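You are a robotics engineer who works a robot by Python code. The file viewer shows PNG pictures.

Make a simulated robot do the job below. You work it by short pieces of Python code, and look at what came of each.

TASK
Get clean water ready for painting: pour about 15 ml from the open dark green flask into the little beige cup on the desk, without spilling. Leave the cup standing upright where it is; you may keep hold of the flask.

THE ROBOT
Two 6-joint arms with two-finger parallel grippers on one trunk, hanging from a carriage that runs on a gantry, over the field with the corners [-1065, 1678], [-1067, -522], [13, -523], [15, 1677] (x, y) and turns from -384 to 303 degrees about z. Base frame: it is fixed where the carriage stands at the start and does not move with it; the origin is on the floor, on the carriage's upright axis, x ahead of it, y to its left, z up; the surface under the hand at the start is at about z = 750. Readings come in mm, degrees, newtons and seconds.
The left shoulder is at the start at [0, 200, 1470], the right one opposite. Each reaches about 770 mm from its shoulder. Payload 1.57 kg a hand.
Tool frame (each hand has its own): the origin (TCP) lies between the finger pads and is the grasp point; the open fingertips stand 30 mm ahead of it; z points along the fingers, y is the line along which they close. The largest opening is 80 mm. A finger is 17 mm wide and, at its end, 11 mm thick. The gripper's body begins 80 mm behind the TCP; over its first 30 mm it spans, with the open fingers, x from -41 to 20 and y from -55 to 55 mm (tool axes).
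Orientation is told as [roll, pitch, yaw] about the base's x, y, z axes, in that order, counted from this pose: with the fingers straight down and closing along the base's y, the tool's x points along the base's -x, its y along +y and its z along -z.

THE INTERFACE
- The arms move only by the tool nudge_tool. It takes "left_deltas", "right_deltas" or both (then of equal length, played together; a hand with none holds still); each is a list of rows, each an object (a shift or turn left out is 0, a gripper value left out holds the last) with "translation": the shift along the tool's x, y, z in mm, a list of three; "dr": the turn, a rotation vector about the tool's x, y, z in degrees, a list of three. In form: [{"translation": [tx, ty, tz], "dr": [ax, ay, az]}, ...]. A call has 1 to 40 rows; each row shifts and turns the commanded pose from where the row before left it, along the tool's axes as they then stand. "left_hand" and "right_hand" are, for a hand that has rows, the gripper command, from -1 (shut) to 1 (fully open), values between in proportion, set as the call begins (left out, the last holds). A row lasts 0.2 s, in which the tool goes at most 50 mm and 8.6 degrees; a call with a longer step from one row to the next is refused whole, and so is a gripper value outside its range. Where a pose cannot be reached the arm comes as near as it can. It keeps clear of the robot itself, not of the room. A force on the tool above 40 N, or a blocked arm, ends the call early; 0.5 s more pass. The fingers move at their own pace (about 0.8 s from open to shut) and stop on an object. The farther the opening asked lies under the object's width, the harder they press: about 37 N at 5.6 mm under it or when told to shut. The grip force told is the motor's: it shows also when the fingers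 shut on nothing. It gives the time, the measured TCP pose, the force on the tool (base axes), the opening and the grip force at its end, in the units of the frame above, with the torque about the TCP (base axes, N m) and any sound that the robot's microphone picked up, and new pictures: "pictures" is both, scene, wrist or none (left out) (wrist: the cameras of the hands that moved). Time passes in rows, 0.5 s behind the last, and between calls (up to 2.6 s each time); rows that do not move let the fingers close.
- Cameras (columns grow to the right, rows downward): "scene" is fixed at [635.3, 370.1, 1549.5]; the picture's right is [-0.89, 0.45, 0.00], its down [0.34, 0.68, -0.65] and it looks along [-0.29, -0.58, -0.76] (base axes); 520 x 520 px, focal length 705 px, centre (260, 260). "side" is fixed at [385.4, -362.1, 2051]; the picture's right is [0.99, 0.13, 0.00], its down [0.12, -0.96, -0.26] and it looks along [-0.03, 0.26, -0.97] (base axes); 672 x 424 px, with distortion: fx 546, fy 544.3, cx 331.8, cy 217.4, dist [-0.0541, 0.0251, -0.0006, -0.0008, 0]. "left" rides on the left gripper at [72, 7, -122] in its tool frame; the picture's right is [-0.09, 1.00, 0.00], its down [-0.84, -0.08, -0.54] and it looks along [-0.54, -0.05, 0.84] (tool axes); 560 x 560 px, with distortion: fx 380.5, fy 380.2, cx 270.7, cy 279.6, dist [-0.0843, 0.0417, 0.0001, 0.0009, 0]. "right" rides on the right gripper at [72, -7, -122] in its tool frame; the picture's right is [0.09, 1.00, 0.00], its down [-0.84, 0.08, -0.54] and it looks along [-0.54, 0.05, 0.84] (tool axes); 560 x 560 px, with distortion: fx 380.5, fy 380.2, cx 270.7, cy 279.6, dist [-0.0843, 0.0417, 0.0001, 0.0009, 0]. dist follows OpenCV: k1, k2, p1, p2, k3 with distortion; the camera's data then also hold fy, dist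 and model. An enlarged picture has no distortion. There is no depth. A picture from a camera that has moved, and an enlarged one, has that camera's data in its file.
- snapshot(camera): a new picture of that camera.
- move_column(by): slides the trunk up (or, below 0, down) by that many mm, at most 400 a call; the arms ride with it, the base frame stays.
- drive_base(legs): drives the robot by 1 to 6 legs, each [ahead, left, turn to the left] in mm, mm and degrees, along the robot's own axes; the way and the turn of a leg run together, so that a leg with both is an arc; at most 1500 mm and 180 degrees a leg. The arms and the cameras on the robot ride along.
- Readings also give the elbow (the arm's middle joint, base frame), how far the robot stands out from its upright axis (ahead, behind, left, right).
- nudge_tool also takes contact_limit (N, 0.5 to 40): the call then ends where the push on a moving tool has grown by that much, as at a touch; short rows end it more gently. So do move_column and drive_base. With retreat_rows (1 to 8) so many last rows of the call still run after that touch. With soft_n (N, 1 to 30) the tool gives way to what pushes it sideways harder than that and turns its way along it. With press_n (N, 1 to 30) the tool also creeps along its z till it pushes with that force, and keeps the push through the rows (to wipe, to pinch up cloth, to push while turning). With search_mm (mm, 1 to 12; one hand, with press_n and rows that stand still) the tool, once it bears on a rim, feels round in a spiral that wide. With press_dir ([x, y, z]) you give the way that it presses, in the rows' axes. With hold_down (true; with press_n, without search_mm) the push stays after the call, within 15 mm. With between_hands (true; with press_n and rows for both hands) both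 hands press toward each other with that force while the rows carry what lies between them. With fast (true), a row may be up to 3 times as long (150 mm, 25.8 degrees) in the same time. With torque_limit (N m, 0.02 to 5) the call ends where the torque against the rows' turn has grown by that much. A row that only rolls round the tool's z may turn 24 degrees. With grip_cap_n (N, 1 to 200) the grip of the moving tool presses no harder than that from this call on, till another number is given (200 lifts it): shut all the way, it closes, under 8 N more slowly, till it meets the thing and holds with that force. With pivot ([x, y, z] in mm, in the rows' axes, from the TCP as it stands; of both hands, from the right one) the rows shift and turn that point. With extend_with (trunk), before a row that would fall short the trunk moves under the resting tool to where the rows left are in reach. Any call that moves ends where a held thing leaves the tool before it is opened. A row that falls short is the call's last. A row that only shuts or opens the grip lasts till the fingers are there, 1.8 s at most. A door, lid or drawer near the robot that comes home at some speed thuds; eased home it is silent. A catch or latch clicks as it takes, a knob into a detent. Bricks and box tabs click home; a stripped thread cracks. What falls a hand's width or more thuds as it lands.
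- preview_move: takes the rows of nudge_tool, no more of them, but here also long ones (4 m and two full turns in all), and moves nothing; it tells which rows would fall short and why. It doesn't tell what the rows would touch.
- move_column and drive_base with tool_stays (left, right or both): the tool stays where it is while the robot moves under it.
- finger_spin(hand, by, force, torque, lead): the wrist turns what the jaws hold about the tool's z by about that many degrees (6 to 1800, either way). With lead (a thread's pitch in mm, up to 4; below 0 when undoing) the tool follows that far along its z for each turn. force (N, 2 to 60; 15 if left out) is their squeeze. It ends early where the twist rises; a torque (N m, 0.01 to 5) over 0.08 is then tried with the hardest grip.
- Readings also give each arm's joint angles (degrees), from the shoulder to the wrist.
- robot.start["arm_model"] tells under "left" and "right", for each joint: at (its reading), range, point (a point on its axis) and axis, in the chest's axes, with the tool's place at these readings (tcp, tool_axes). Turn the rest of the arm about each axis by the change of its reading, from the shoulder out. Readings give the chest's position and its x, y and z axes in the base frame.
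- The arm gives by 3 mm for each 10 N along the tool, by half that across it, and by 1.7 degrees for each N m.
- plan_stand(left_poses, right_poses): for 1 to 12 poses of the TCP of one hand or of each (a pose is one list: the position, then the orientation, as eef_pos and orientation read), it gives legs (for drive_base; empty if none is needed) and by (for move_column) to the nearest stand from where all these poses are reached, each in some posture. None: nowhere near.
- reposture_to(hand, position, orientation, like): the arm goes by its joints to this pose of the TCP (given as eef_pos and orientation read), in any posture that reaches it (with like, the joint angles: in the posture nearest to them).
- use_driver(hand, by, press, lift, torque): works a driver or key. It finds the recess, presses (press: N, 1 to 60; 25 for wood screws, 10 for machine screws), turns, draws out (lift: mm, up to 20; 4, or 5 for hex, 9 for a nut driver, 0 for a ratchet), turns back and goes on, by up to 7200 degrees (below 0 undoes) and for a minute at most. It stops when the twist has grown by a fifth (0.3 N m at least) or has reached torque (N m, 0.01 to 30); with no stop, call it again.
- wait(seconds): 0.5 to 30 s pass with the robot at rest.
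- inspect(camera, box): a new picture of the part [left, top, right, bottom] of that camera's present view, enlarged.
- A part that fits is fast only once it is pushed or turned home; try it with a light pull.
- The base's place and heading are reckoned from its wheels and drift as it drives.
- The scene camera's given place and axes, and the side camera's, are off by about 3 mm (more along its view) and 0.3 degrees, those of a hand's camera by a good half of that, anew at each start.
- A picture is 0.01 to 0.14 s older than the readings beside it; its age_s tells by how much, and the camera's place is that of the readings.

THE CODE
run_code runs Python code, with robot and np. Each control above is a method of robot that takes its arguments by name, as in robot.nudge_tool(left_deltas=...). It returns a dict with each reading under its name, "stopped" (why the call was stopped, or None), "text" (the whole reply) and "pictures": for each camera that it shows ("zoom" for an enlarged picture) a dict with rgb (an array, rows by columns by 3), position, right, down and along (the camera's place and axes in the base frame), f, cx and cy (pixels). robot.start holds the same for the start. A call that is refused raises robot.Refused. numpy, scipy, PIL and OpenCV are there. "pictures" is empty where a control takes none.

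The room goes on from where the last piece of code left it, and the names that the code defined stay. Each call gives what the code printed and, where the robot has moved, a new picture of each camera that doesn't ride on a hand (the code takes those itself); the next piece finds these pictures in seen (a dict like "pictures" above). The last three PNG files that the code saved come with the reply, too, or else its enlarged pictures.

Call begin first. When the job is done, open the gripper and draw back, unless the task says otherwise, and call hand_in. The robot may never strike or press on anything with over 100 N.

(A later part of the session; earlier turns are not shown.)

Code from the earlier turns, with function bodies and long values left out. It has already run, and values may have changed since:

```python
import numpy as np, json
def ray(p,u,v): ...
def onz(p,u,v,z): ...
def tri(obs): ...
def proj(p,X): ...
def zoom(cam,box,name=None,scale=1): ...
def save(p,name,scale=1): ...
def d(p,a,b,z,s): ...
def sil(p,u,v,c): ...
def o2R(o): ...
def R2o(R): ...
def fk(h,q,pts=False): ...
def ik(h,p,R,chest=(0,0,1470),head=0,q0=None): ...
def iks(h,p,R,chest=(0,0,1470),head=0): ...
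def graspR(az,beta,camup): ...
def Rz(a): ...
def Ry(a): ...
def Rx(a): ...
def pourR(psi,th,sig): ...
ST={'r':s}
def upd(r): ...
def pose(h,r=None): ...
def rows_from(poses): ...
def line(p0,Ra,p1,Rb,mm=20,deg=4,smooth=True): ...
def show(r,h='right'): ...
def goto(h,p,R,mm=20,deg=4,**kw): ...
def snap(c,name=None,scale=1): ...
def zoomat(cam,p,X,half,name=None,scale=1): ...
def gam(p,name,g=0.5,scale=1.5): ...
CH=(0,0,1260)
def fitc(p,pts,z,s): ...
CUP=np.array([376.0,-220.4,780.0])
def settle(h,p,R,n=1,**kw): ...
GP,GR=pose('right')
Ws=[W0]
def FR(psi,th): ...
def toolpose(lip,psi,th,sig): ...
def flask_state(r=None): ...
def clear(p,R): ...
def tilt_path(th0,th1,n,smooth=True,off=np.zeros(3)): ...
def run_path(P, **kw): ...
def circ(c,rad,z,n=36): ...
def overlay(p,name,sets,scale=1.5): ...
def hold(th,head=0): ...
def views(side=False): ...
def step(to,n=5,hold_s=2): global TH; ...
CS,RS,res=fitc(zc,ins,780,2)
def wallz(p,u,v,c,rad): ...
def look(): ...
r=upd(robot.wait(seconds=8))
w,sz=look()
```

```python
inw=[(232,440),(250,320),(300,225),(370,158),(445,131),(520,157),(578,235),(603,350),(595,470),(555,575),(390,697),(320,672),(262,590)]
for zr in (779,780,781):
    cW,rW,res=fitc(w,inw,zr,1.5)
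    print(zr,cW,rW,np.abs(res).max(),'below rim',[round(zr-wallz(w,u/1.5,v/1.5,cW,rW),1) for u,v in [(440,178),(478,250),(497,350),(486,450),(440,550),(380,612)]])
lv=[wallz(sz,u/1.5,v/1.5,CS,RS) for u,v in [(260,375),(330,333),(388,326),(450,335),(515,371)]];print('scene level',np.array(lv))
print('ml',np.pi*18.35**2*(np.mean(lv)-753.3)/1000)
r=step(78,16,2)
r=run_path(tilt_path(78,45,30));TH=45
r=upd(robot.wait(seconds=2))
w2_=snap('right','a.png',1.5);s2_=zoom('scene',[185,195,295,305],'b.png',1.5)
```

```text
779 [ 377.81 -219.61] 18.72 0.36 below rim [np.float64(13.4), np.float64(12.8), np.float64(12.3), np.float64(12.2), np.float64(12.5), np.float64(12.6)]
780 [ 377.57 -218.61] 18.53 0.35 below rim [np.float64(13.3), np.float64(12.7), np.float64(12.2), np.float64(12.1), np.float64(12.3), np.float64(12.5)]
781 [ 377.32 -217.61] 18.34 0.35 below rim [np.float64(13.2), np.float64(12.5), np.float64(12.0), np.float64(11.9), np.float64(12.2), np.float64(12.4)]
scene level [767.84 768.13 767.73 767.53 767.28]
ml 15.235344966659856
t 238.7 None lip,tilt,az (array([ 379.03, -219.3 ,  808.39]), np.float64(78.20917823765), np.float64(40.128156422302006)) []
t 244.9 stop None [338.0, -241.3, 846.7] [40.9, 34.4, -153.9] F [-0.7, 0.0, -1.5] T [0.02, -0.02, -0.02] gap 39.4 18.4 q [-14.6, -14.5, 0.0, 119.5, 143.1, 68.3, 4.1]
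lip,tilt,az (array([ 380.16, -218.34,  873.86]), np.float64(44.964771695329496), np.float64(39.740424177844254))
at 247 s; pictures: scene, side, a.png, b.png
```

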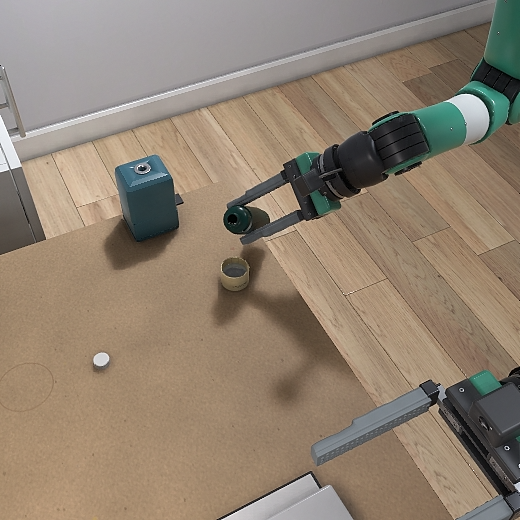

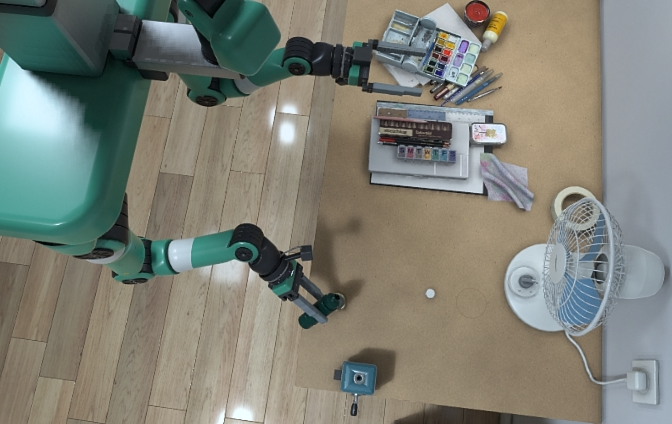

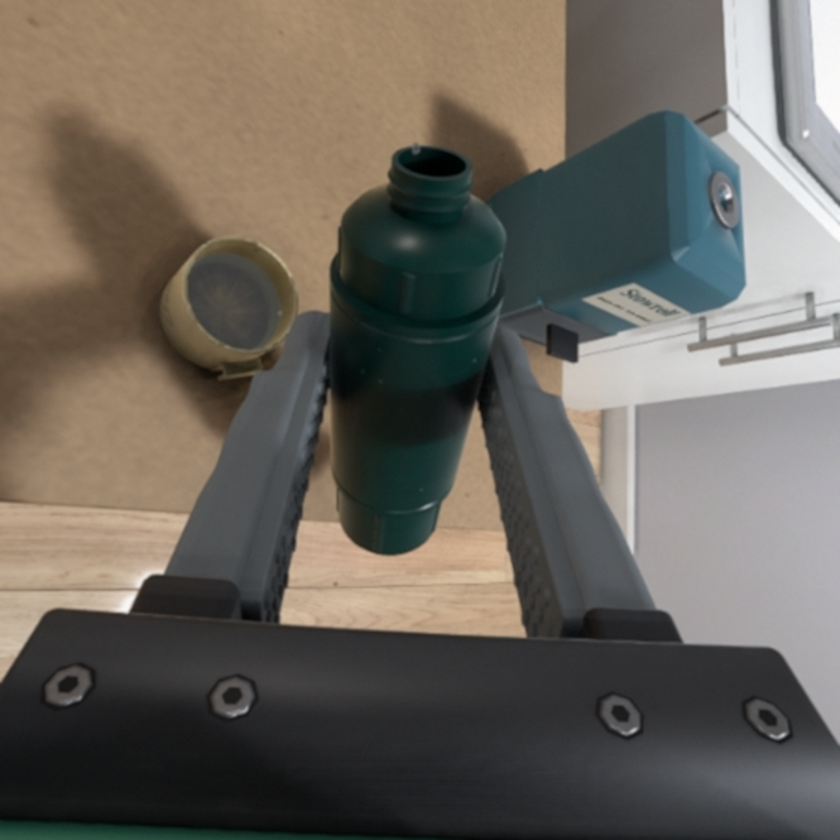

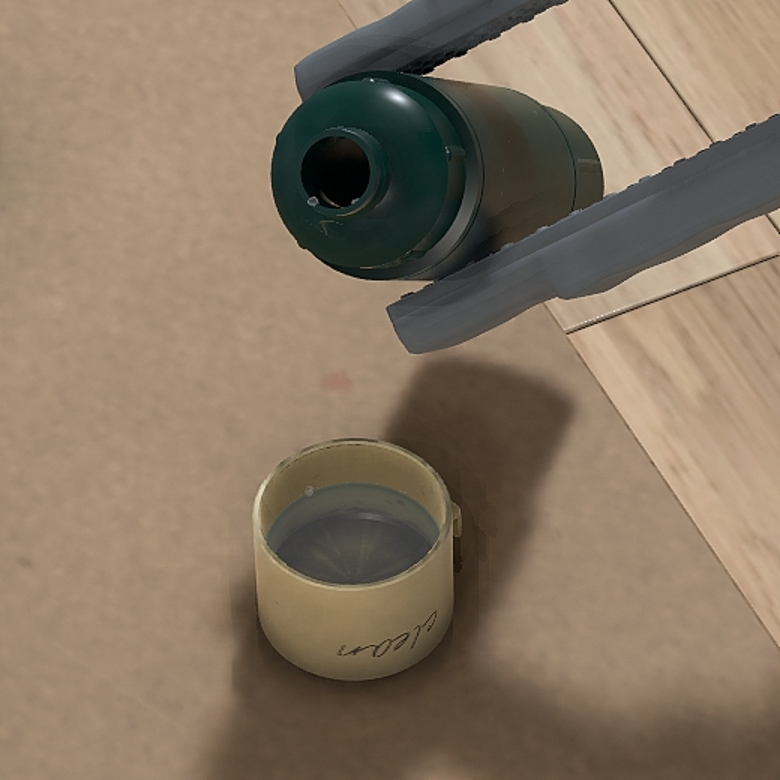

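```python
r=run_path(tilt_path(45,0,30));TH=0
PUT=GP+np.array([-18.5,-38,0])
q=ST['r']['right_joint angles']
p0,Ra=pose('right')
print(min(clear(p,R)[[1,2,4,5]].min() for p,R in line(p0,Ra,PUT+[0,0,60],GR,10,4)), clear(PUT,GR), ik('right',PUT,GR,CH,0,[-5,20,0,55,90,30,100]))
r=goto('right',PUT+[0,0,60],GR,mm=9)
W2=[]
for i in range(4):
    r=upd(robot.wait(seconds=30));W2.append(r['right_mean force'])
print(W2,np.mean(W2,0),np.mean(Ws,0))
g8=snap('right','a.png',1.5)
z=zoom('side',[290,260,390,340],'b.png',1.5)
```

```text
t 253.1 stop None [361.6, -219.2, 887.5] [2.0, 75.3, 171.8] F [-0.1, -0.4, -0.6] T [0.02, 0.02, -0.01] gap 39.4 18.1 q [-7.4, -23.2, 0.0, 115.7, 135.1, 24.6, 46.2]
lip,tilt,az (array([ 370.92, -214.91,  939.99]), np.float64(0.4322080639820288), np.float64(108.63643469978955))
33.66314585758957 [ -0.2  135.19  79.22  53.13  35.56  62.  ] (array([-3.85, 16.44,  0.  , 57.44, 90.81, 25.13, 96.15]), np.float64(6.669021987395485e-14))
t 259.5 stop None [534.3, -260.4, 885.0] [-0.7, 75.2, 157.4] F [0.0, -0.7, -0.9] T [0.01, 0.01, -0.02] gap 39.4 17.9 q [-3.5, 12.4, 0.0, 78.6, 123.2, 29.8, 60.1]
[[0.0, -0.01, -0.65], [0.02, 0.02, -0.67], [-0.02, 0.03, -0.72], [-0.08, 0.01, -0.74]] [-0.02  0.01 -0.7 ] [ 0.02 -0.03 -0.84]
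at 379 s; pictures: scene, side, a.png, b.png
```

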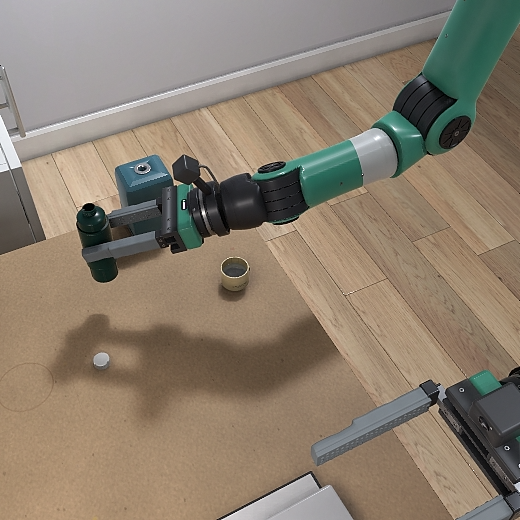

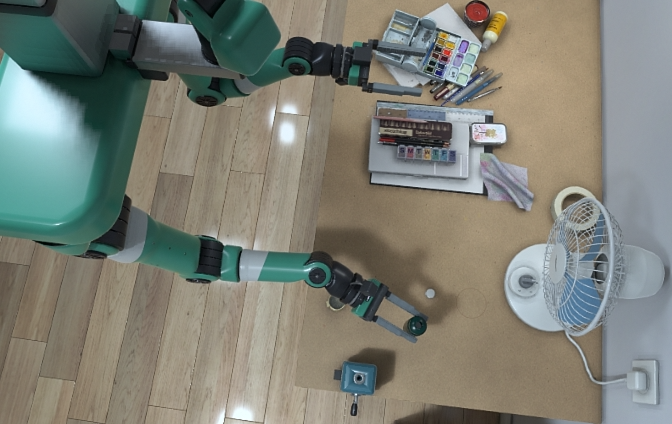

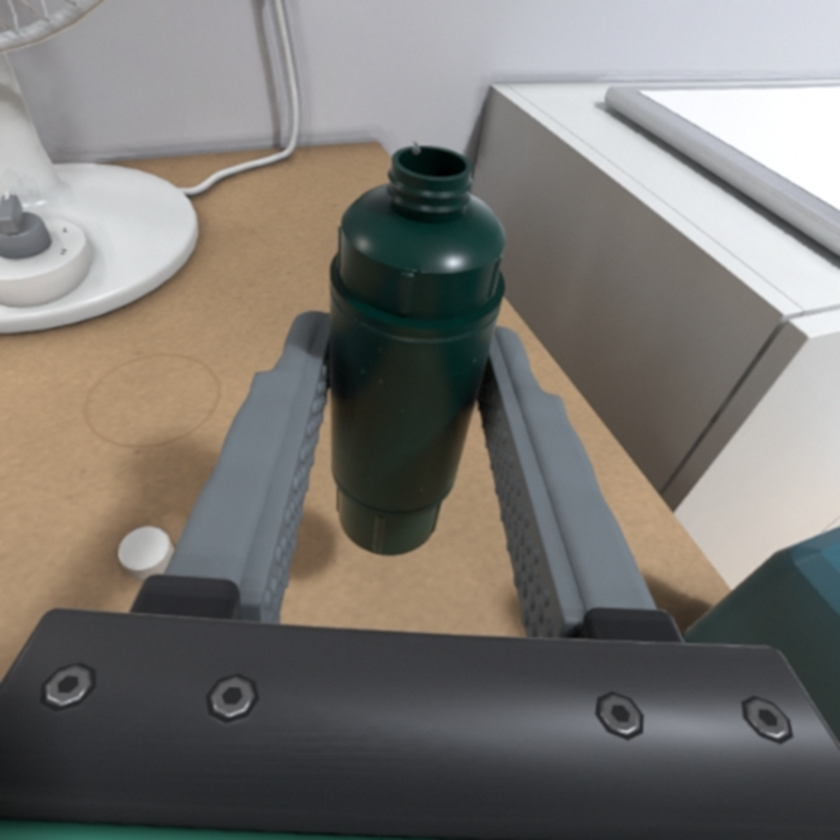

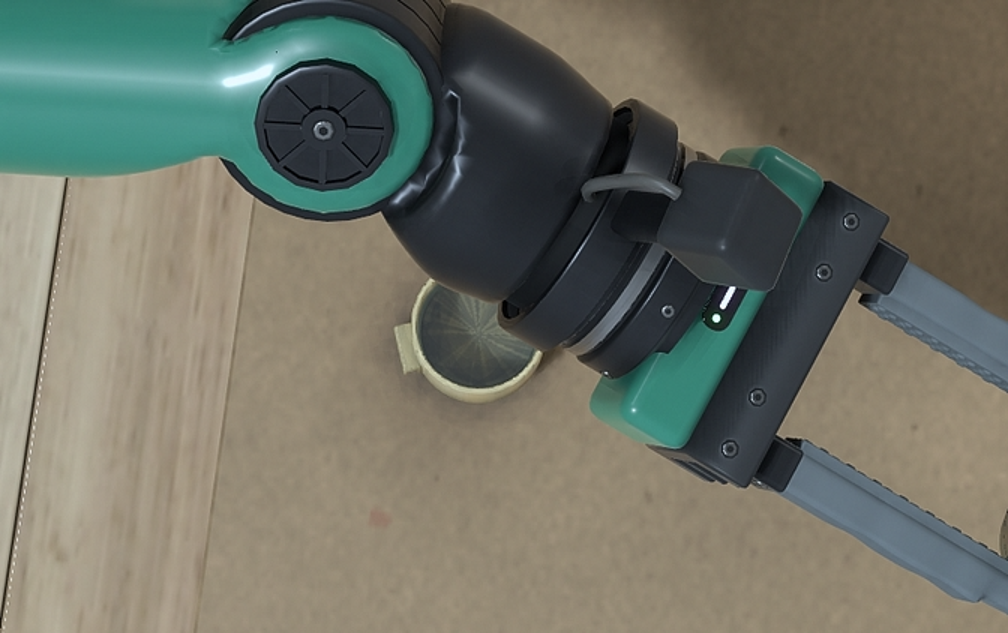

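```python
r=goto('right',PUT+[0,0,7],GR,mm=8)
p0,Ra=pose('right')
rows=rows_from(line(p0,Ra,np.r_[p0[:2],PUT[2]-2.5],GR,mm=0.5,deg=1,smooth=False))
r=upd(robot.nudge_tool(right_deltas=rows,contact_limit=3));show(r)
r=upd(robot.wait(seconds=3));print(r['right_mean force'],pose('right')[0]-PUT,flask_state()[1])
g9=snap('right','a.png',1.5)
```

```text
t 382.1 stop None [535.6, -259.1, 829.3] [-0.7, 75.1, 156.7] F [-0.4, -0.4, -1.4] T [0.0, 0.02, 0.03] gap 39.4 18.6 q [-4.0, 16.0, 0.0, 59.6, 94.5, 25.6, 92.5]
t 385.9 stop stopped in row 16 (right hand): the force on the tool changed by as much as was asked; the commanded pose now lies on the row's line, as far along as the tool got [534.4, -258.6, 822.6] [1.3, 75.1, 159.3] F [0.1, 0.1, 1.1] T [0.02, 0.05, 0.03] gap 39.4 18.3 q [-3.9, 16.4, 0.0, 57.4, 90.4, 25.1, 96.4]
[-0.07, 0.01, 0.25] [-1.4  1.5 -1.1] 0.17999190979482071
at 389 s; pictures: scene, side, a.png
```

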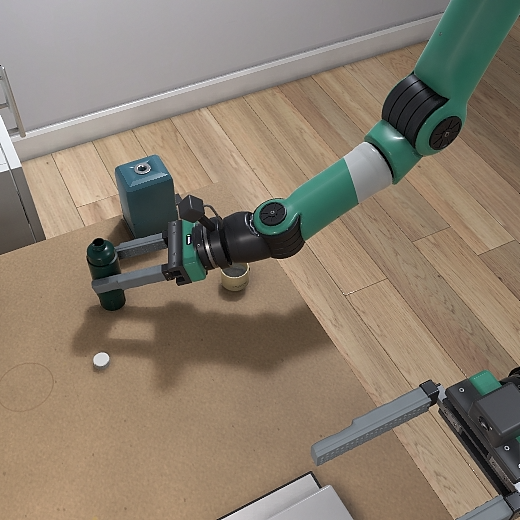

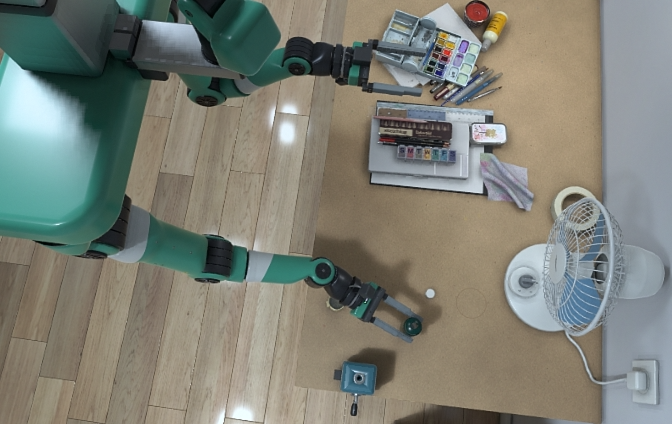

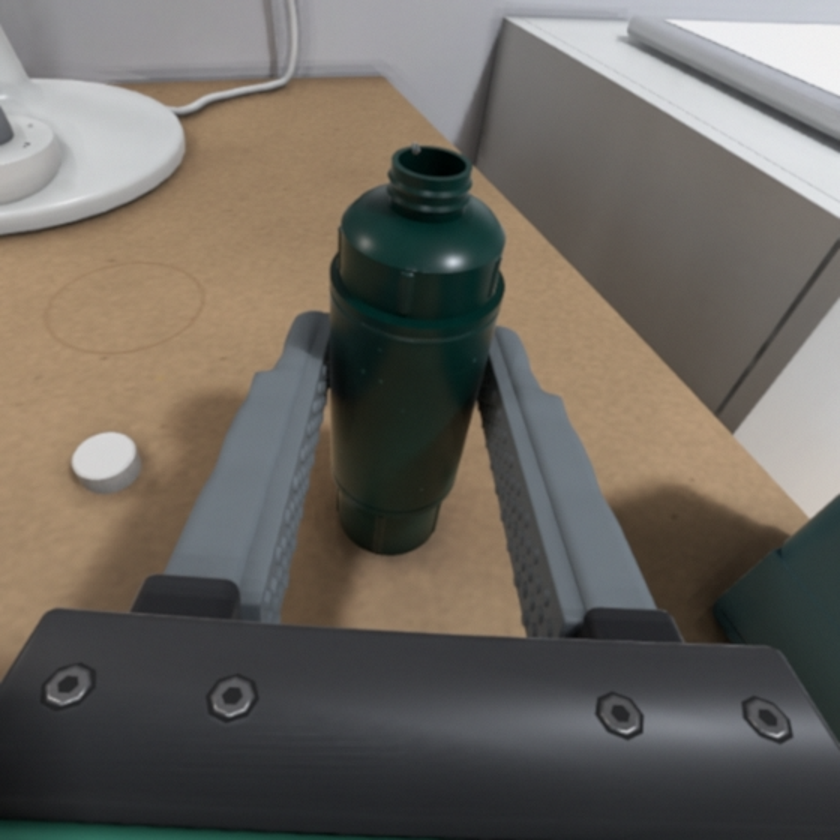

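```python
r=upd(robot.nudge_tool(right_deltas=[{}]*5,right_hand=0.8));show(r)
assert r['right_finger_gap']>65
p0,Ra=pose('right')
r=goto('right',p0-80*Ra[:,2]+[0,0,15],Ra,mm=10)
r=goto('right',[370,-215,930],graspR(-30,25,1),mm=15,right_hand=1)
f1=snap('right');fz=zoomat('right',f1,CUP-[0,0,15],90,'a.png',1.5)
r=goto('right',[400,-130,1010],graspR(-30,20,1),mm=15)
r=upd(robot.wait(seconds=2))
sz=zoom('scene',[175,213,295,333],'b.png',1.5)
print('level',[round(wallz(sz,u,v,CS,RS),1) for u,v in []])
z=zoom('side',[290,260,450,380],'c.png',1.5)
```

```text
t 390.5 stop None [533.4, -257.9, 822.6] [1.2, 75.1, 159.0] F [-0.4, 0.7, -0.7] T [-0.01, 0.03, -0.04] gap 72.2 0.0 q [-4.0, 16.2, 0.0, 57.7, 90.8, 25.1, 96.0]
t 393.5 stop None [464.3, -229.2, 858.8] [1.2, 75.1, 159.1] F [-0.2, -0.4, 0.2] T [0.02, 0.05, -0.02] gap 72.2 0.1 q [-11.2, 0.0, 0.0, 88.2, 113.6, 35.4, 71.1]
t 396.5 stop None [370.4, -215.4, 930.3] [-0.2, 65.2, 150.1] F [0.1, 0.0, -0.5] T [-0.01, 0.05, -0.01] gap 80.0 0.0 q [-24.2, -9.4, 0.0, 124.2, 129.4, 72.1, 50.6]
t 399.5 stop None [399.7, -130.7, 1008.8] [0.4, 69.6, 150.4] F [0.9, -0.3, 0.3] T [-0.03, -0.04, 0.01] gap 80.0 0.2 q [-38.8, 8.1, 0.0, 121.3, 119.0, 87.8, 46.1]
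level []
at 401 s; pictures: scene, side, a.png, b.png, c.png
```

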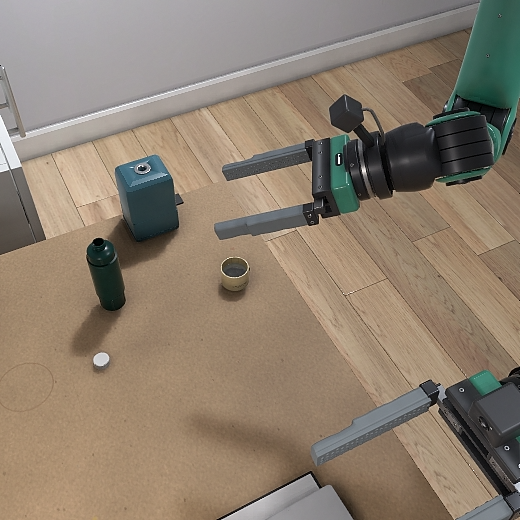

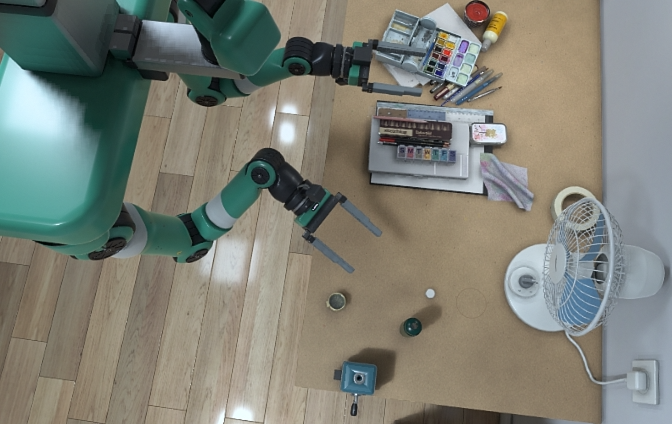

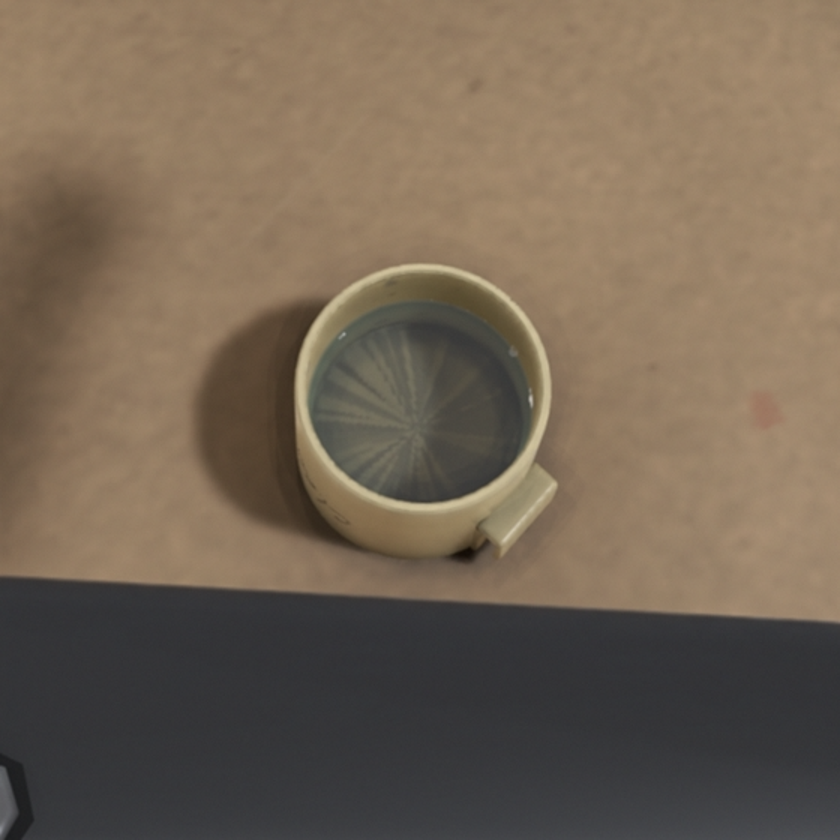

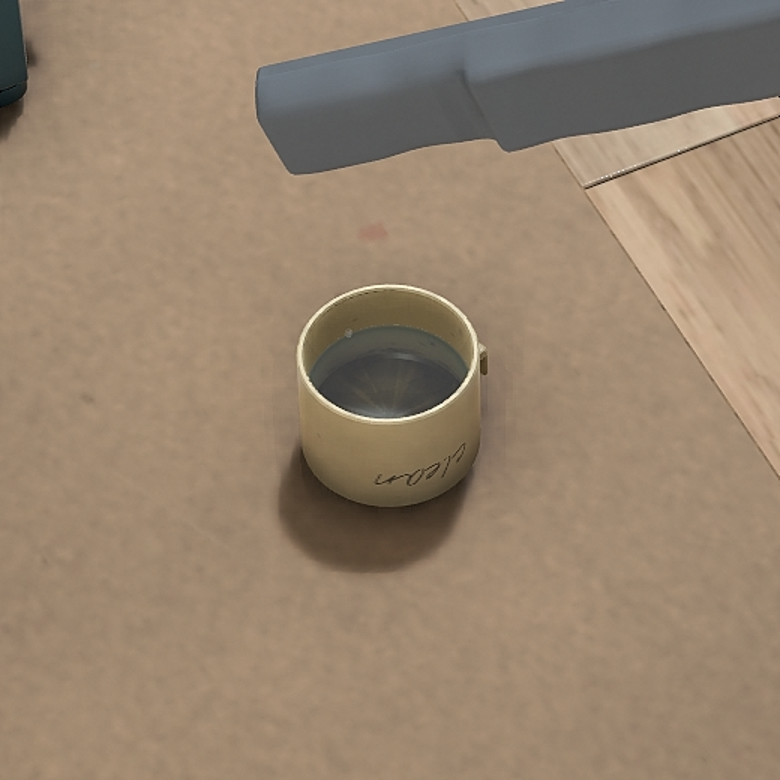

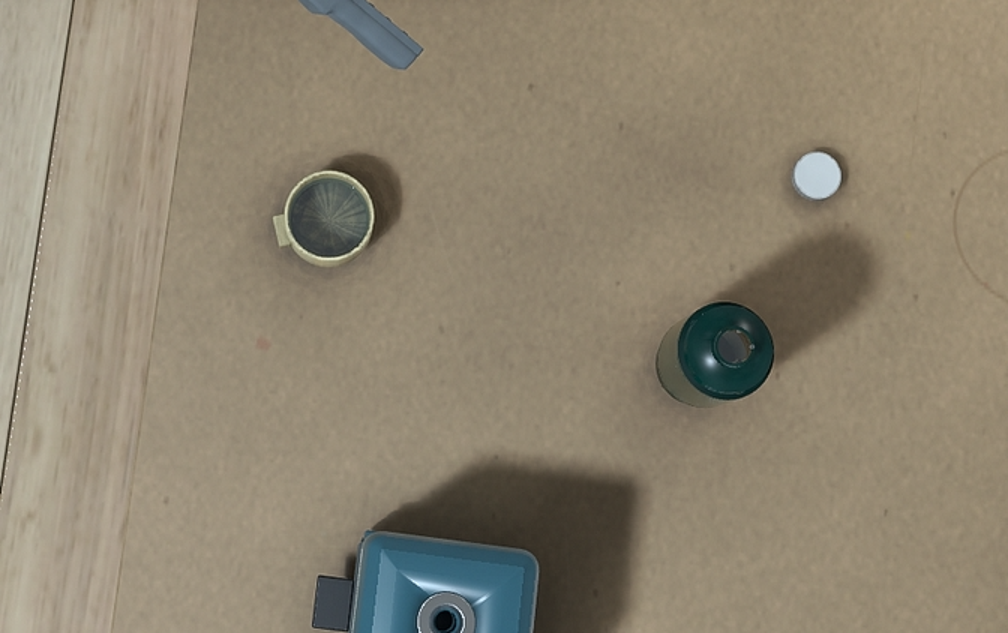

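Request:
hand_in()

```text
Handed in.
```

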